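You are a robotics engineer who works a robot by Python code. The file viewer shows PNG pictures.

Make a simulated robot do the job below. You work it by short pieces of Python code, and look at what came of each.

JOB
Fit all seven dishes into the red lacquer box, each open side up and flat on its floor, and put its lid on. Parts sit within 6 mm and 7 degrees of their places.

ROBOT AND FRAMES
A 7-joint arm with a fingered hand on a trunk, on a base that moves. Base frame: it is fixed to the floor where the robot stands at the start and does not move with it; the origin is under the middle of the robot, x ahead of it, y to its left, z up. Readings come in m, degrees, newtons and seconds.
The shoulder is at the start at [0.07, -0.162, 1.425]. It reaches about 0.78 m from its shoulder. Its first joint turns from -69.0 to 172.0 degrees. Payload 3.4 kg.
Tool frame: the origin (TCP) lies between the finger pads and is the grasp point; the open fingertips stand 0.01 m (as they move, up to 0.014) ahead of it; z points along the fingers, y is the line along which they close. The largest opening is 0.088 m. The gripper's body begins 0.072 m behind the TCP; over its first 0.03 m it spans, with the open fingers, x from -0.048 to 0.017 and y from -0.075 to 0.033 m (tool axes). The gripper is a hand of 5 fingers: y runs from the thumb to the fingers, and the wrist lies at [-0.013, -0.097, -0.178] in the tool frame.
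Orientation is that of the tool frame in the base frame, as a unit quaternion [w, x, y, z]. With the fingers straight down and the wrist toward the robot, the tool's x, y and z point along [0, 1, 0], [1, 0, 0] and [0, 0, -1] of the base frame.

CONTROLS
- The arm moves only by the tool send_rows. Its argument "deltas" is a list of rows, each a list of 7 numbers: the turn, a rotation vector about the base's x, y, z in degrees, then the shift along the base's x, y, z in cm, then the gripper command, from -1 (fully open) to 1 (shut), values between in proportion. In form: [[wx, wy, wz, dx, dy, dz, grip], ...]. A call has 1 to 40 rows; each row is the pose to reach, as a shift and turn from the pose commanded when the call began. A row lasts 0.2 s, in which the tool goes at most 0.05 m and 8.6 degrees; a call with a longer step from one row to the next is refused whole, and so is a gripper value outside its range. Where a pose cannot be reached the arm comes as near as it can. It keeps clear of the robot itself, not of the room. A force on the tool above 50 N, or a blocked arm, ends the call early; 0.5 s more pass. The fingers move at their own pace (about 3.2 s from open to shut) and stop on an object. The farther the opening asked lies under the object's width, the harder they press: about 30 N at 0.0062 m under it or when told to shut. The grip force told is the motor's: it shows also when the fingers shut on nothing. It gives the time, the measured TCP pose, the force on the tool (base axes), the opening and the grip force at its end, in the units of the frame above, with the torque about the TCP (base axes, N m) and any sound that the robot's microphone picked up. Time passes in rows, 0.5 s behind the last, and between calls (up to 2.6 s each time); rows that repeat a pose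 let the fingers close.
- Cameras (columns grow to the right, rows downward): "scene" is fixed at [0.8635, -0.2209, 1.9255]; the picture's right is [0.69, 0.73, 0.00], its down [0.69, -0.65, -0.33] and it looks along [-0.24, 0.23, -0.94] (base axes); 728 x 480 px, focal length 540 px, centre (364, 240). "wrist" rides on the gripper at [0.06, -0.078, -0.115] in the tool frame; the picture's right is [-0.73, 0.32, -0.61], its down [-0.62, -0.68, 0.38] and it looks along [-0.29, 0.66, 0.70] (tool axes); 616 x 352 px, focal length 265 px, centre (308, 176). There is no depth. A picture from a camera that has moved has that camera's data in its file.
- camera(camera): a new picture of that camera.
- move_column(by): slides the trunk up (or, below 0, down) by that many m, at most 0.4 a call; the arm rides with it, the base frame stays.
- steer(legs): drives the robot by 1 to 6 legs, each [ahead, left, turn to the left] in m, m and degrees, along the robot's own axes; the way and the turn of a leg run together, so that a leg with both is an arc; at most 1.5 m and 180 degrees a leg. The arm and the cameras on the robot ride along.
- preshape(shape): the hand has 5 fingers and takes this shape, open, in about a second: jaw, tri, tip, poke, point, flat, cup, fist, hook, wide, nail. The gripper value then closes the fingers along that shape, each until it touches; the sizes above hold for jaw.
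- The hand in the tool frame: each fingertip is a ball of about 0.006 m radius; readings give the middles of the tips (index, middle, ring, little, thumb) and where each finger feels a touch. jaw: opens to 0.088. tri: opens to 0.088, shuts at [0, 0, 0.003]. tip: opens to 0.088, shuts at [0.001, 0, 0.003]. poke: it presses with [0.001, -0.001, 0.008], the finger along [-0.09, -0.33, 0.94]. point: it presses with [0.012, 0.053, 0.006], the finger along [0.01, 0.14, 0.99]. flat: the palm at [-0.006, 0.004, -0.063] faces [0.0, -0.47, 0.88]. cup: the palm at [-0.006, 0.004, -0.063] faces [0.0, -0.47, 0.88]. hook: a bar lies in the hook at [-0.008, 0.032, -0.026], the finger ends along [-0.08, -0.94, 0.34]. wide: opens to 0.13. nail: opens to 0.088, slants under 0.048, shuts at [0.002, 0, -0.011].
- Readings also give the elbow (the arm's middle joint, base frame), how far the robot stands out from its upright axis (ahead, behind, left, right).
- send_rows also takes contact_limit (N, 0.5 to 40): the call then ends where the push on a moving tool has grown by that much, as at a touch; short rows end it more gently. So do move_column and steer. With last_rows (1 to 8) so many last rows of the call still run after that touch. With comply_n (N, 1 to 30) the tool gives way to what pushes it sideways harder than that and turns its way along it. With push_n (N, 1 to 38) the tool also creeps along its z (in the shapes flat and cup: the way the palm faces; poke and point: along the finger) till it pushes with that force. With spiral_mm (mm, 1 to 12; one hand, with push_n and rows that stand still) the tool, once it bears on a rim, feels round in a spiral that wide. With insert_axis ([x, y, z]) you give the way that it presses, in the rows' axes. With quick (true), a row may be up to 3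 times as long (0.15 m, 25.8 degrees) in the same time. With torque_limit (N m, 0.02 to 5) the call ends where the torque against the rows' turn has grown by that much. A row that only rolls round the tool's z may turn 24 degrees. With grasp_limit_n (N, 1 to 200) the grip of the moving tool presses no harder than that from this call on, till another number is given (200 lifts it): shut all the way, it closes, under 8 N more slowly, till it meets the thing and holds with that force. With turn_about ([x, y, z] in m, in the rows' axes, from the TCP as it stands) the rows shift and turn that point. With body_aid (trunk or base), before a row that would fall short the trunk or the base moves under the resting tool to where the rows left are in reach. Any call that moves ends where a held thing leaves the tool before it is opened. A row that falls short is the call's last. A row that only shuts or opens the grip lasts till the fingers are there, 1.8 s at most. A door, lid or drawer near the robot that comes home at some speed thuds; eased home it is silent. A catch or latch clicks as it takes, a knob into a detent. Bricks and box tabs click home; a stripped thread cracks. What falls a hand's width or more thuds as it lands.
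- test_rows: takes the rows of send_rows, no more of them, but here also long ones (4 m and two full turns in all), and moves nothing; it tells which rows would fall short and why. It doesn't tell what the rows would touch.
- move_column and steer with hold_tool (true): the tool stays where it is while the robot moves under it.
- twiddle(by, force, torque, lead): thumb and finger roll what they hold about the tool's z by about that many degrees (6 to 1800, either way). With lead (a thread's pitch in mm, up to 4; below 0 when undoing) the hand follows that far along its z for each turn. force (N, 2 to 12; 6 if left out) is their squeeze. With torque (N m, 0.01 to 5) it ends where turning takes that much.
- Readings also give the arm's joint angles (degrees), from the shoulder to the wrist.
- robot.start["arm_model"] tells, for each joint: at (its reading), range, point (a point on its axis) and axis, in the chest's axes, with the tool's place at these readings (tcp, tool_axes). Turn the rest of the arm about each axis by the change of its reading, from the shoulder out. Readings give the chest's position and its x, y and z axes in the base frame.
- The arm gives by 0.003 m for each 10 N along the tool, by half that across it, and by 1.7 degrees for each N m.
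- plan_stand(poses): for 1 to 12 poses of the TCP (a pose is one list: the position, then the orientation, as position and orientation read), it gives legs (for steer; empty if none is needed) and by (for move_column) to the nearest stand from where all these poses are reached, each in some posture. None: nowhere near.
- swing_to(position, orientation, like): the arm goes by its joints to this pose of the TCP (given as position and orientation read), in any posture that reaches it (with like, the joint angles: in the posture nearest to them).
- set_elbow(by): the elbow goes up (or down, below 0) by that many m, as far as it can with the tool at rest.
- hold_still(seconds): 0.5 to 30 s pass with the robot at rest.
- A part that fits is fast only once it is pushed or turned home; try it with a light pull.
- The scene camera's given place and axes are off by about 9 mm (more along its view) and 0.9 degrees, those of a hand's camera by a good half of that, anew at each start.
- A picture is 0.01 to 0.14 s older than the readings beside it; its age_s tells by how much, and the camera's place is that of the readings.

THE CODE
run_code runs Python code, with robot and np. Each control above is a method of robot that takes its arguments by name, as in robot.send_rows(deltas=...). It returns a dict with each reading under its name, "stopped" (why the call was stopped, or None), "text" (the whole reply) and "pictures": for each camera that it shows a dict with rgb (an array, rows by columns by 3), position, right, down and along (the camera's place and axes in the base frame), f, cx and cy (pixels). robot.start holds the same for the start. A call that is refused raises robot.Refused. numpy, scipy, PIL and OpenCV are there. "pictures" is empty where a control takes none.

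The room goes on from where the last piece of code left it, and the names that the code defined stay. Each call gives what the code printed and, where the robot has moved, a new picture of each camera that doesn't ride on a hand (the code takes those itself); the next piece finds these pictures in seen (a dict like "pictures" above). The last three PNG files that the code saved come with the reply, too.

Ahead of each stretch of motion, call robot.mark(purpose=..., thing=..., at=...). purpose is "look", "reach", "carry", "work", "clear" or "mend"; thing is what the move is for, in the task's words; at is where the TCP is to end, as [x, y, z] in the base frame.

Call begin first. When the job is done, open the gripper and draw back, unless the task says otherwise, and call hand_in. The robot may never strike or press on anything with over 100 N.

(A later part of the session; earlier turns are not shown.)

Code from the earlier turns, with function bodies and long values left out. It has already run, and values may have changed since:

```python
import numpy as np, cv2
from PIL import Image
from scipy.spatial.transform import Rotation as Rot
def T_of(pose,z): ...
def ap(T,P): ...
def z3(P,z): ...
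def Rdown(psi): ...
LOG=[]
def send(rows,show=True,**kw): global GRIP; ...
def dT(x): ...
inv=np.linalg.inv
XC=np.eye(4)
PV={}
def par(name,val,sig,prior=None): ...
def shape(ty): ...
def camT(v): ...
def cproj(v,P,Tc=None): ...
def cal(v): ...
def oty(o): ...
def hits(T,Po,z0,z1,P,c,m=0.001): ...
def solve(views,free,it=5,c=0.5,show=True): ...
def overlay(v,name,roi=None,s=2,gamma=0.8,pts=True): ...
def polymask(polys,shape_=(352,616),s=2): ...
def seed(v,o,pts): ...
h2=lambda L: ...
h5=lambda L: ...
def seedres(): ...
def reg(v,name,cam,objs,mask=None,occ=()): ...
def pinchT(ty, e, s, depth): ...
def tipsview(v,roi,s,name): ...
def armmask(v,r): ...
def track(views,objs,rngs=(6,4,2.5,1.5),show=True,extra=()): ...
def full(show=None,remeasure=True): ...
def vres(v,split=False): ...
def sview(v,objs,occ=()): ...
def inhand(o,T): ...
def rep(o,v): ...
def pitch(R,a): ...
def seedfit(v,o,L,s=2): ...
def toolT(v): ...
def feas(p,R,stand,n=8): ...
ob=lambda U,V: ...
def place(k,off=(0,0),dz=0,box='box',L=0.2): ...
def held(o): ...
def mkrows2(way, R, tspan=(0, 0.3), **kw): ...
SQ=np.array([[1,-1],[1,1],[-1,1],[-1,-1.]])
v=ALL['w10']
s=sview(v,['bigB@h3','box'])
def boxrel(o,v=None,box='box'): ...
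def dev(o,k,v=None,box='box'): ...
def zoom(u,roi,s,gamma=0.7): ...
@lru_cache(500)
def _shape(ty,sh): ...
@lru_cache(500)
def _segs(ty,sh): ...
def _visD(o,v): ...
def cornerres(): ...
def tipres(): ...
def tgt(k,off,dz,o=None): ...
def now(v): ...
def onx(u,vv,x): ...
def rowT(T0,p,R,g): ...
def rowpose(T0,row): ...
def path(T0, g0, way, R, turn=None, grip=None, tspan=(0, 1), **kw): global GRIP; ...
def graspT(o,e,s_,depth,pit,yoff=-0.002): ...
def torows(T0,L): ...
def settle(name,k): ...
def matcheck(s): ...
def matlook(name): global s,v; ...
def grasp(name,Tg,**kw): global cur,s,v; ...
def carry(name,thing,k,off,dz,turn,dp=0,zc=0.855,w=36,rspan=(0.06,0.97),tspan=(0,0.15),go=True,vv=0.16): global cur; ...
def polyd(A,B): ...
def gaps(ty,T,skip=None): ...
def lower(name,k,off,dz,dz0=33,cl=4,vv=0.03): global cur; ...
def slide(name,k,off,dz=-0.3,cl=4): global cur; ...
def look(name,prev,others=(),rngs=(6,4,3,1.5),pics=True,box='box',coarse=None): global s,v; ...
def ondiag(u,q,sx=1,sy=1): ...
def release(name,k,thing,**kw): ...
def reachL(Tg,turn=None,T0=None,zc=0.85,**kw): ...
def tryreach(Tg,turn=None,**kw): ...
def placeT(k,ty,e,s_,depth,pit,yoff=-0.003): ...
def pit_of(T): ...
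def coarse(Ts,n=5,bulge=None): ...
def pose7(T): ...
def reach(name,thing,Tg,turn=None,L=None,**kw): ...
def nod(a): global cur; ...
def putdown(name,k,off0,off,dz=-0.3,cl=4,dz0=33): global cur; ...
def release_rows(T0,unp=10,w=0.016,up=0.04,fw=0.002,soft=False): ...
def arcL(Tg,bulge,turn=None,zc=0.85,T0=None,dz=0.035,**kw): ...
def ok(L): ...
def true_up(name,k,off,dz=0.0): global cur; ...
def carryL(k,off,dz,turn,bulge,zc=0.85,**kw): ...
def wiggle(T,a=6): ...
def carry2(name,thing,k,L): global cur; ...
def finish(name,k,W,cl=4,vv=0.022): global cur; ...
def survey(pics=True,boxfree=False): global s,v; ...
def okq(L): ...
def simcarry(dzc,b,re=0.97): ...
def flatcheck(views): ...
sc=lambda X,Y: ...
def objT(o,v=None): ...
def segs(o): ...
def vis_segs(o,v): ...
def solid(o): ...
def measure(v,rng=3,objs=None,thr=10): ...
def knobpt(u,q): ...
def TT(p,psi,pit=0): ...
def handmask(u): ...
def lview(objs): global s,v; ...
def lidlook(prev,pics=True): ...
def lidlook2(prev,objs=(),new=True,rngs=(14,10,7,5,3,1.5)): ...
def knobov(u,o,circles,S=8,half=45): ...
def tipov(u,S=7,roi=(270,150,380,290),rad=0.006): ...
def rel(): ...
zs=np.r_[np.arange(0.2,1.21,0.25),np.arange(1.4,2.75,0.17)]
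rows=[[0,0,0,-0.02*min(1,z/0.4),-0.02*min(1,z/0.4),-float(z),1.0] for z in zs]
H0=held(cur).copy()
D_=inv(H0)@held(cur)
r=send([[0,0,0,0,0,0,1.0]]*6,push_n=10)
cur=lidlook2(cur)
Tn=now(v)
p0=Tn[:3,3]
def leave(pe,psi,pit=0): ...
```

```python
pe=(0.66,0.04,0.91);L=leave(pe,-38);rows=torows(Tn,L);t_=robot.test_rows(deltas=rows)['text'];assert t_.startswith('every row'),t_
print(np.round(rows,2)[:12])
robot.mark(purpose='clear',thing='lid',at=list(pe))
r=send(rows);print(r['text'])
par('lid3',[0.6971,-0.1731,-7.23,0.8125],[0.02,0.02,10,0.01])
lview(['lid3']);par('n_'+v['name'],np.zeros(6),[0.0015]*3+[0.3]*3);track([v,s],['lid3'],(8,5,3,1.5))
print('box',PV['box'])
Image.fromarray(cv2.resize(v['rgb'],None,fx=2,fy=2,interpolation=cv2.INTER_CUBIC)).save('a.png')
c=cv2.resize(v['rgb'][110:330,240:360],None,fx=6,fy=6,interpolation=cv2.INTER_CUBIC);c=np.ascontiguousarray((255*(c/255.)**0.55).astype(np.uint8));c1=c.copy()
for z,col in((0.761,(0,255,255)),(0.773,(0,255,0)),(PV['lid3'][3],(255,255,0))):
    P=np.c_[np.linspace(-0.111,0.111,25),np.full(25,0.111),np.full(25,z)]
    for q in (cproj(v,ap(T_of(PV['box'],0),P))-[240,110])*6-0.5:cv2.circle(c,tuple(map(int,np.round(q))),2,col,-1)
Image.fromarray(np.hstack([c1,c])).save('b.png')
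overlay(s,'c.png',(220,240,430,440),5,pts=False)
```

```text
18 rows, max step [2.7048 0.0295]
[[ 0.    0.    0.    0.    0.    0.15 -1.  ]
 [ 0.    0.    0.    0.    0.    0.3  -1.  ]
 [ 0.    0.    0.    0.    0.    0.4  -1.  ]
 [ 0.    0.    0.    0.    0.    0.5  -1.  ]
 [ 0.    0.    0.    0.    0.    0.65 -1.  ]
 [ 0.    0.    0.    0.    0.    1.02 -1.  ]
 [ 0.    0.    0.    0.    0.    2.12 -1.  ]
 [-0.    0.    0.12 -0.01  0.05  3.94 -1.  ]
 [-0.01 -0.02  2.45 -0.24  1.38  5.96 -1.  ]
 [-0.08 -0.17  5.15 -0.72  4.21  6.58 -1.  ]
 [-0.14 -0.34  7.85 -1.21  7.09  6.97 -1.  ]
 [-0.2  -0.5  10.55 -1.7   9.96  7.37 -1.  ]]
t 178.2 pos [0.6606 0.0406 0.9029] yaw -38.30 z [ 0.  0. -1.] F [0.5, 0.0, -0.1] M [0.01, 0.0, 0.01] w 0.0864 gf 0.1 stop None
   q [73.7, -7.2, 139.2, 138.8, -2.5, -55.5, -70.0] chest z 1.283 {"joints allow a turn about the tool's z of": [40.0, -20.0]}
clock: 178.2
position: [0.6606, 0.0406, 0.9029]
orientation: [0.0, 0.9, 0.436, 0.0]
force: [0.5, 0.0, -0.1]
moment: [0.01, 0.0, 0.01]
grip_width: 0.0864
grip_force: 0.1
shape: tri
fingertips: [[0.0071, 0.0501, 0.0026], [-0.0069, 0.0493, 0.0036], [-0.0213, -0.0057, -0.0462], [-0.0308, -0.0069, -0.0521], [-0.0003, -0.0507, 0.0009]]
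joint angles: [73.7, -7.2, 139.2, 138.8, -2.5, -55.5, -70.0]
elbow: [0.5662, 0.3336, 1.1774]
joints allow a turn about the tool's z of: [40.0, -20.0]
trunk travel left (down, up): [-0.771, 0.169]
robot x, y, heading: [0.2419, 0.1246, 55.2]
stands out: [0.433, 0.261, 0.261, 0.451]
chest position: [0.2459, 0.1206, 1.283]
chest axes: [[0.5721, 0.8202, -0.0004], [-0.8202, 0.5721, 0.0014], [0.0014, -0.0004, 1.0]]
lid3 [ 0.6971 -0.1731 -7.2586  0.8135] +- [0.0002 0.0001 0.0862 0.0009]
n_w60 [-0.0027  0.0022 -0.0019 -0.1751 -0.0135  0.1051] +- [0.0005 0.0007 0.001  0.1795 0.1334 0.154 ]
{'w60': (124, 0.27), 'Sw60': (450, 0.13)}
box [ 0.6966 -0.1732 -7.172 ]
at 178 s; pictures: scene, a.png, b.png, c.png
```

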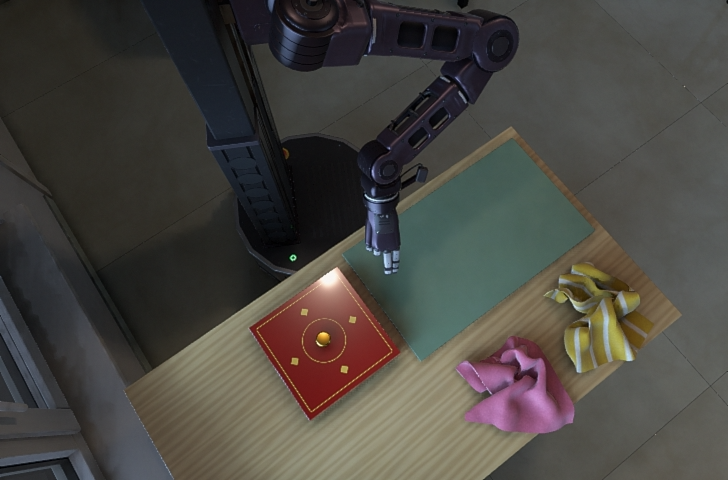

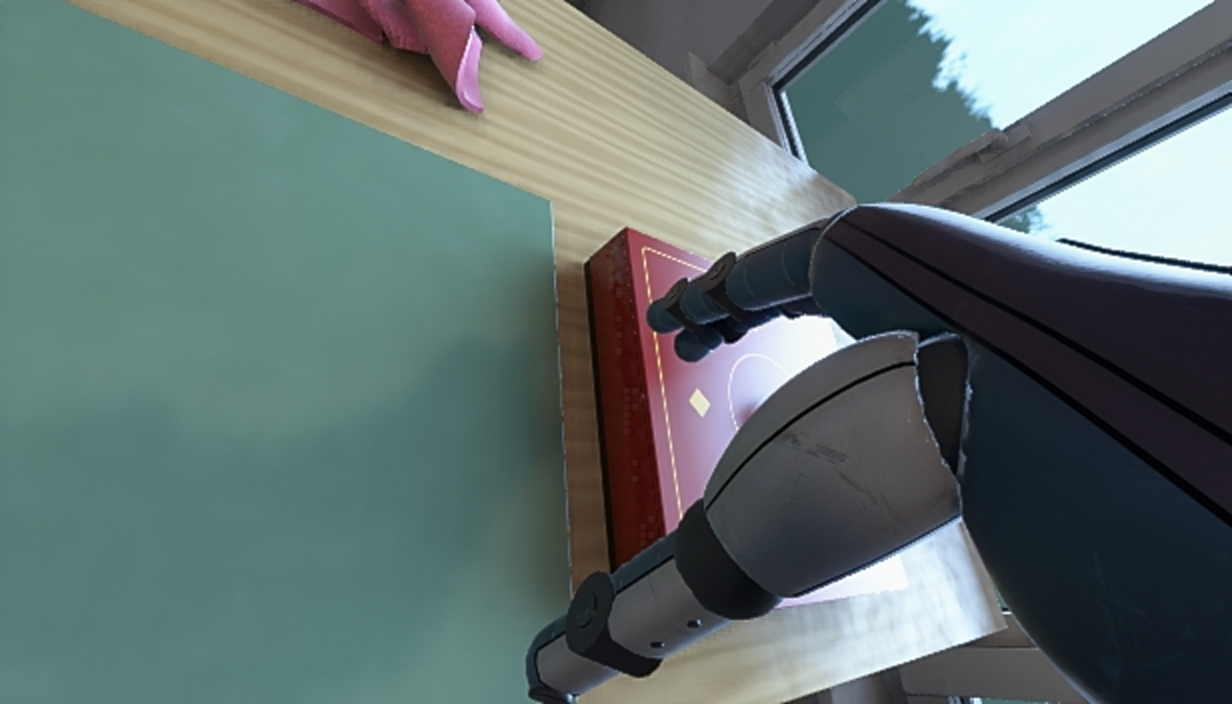

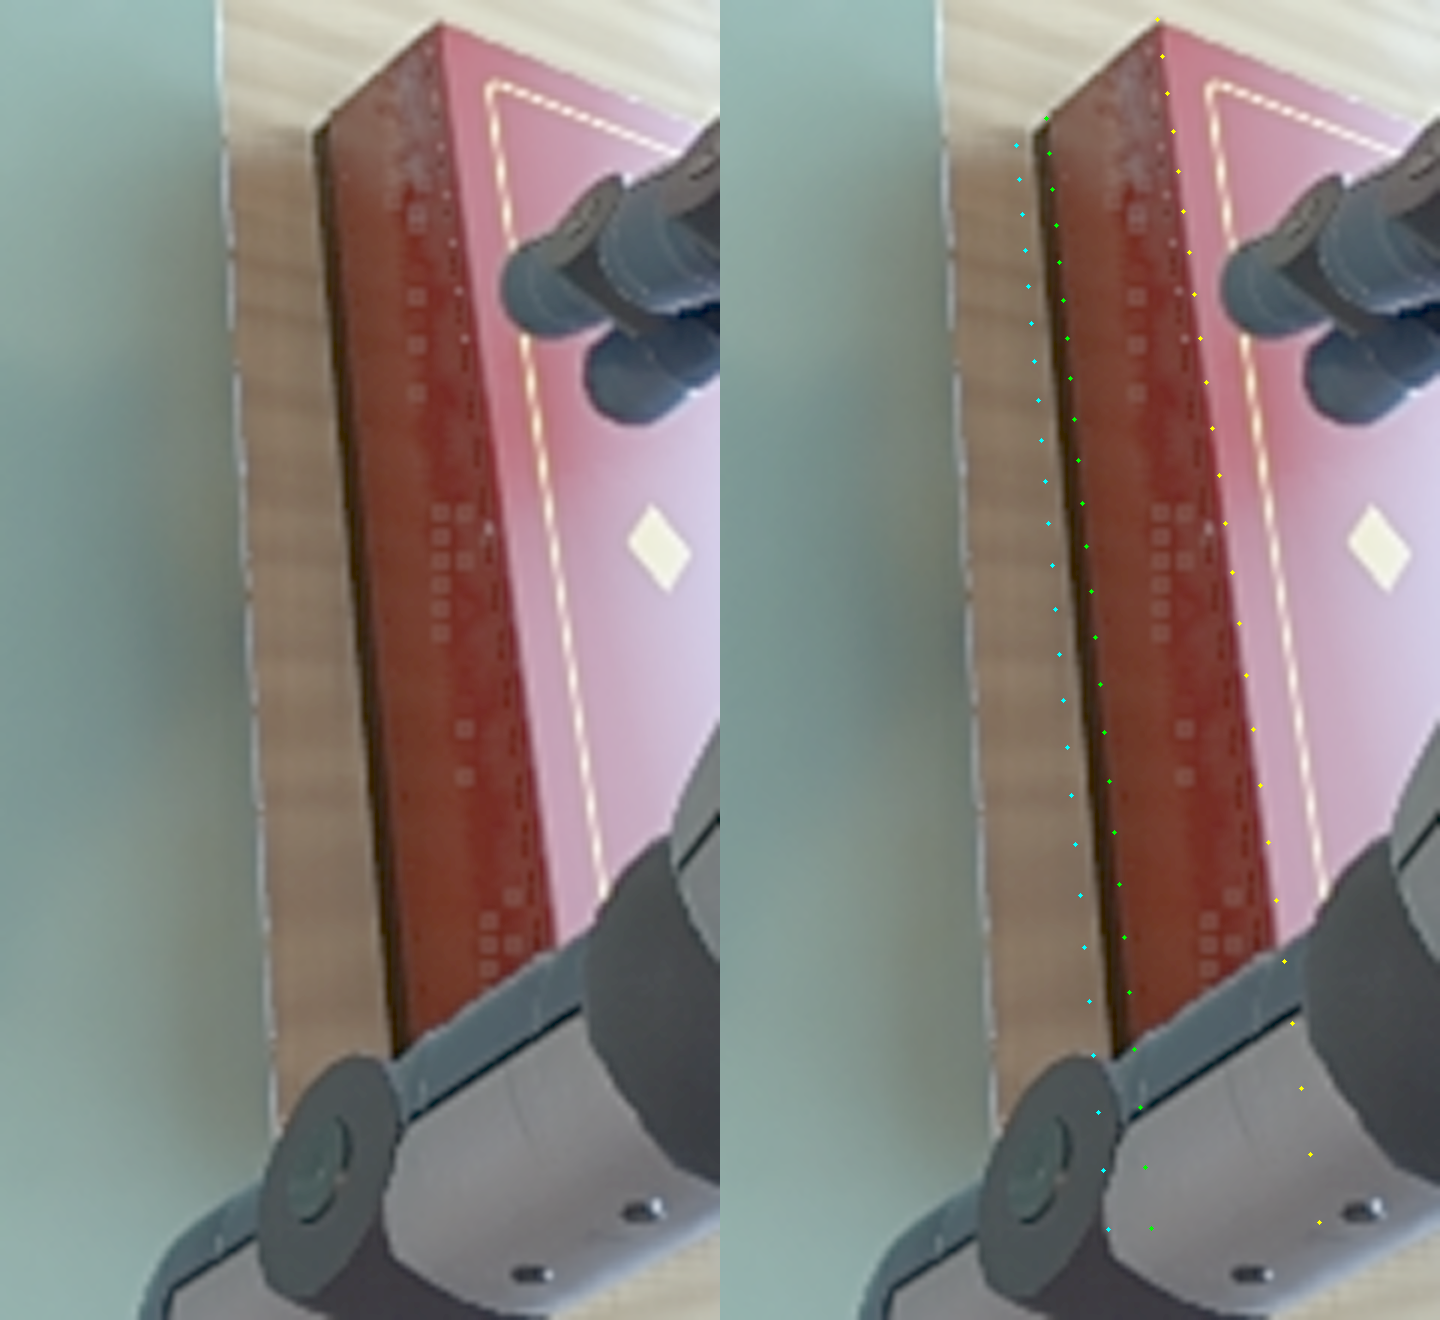

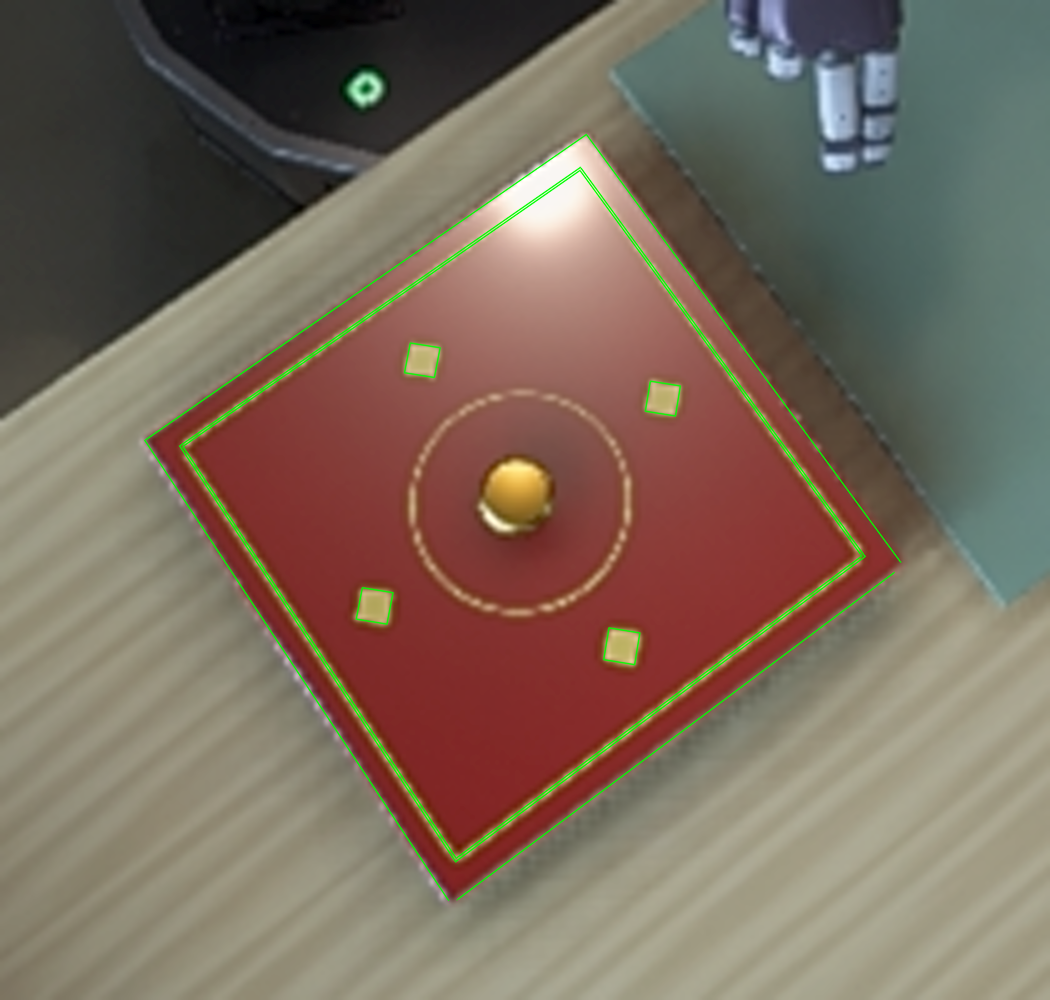

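```python
a=robot.start['pictures']['scene']['rgb'];b=robot.camera(camera='scene')['pictures']['scene']['rgb']
Image.fromarray(np.hstack([a,b])).save('a.png')
print('largest force read',max(np.linalg.norm(r_['force']) for r_ in LOG if 'force' in r_))
print([(r_['clock'],k,r_[k]) for r_ in LOG for k in r_ if 'sound' in k.lower() or 'heard' in k.lower()])
```

```text
largest force read 8.17129120763665
[]
at 178 s; pictures: a.png
```

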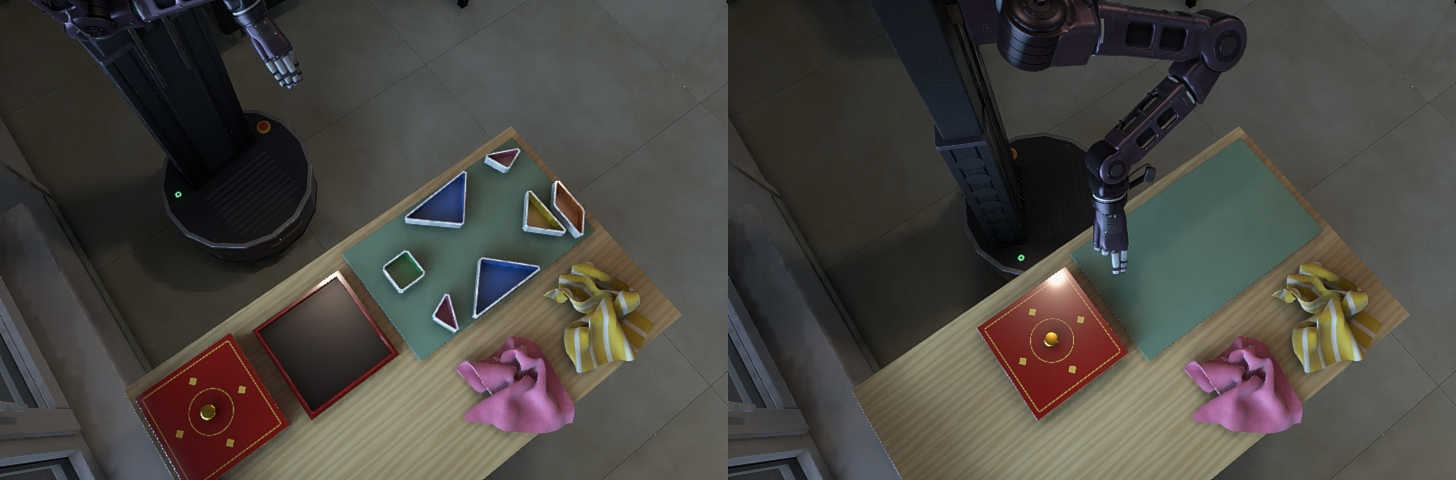

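Request:
hand_in()

```text
Handed in.
```

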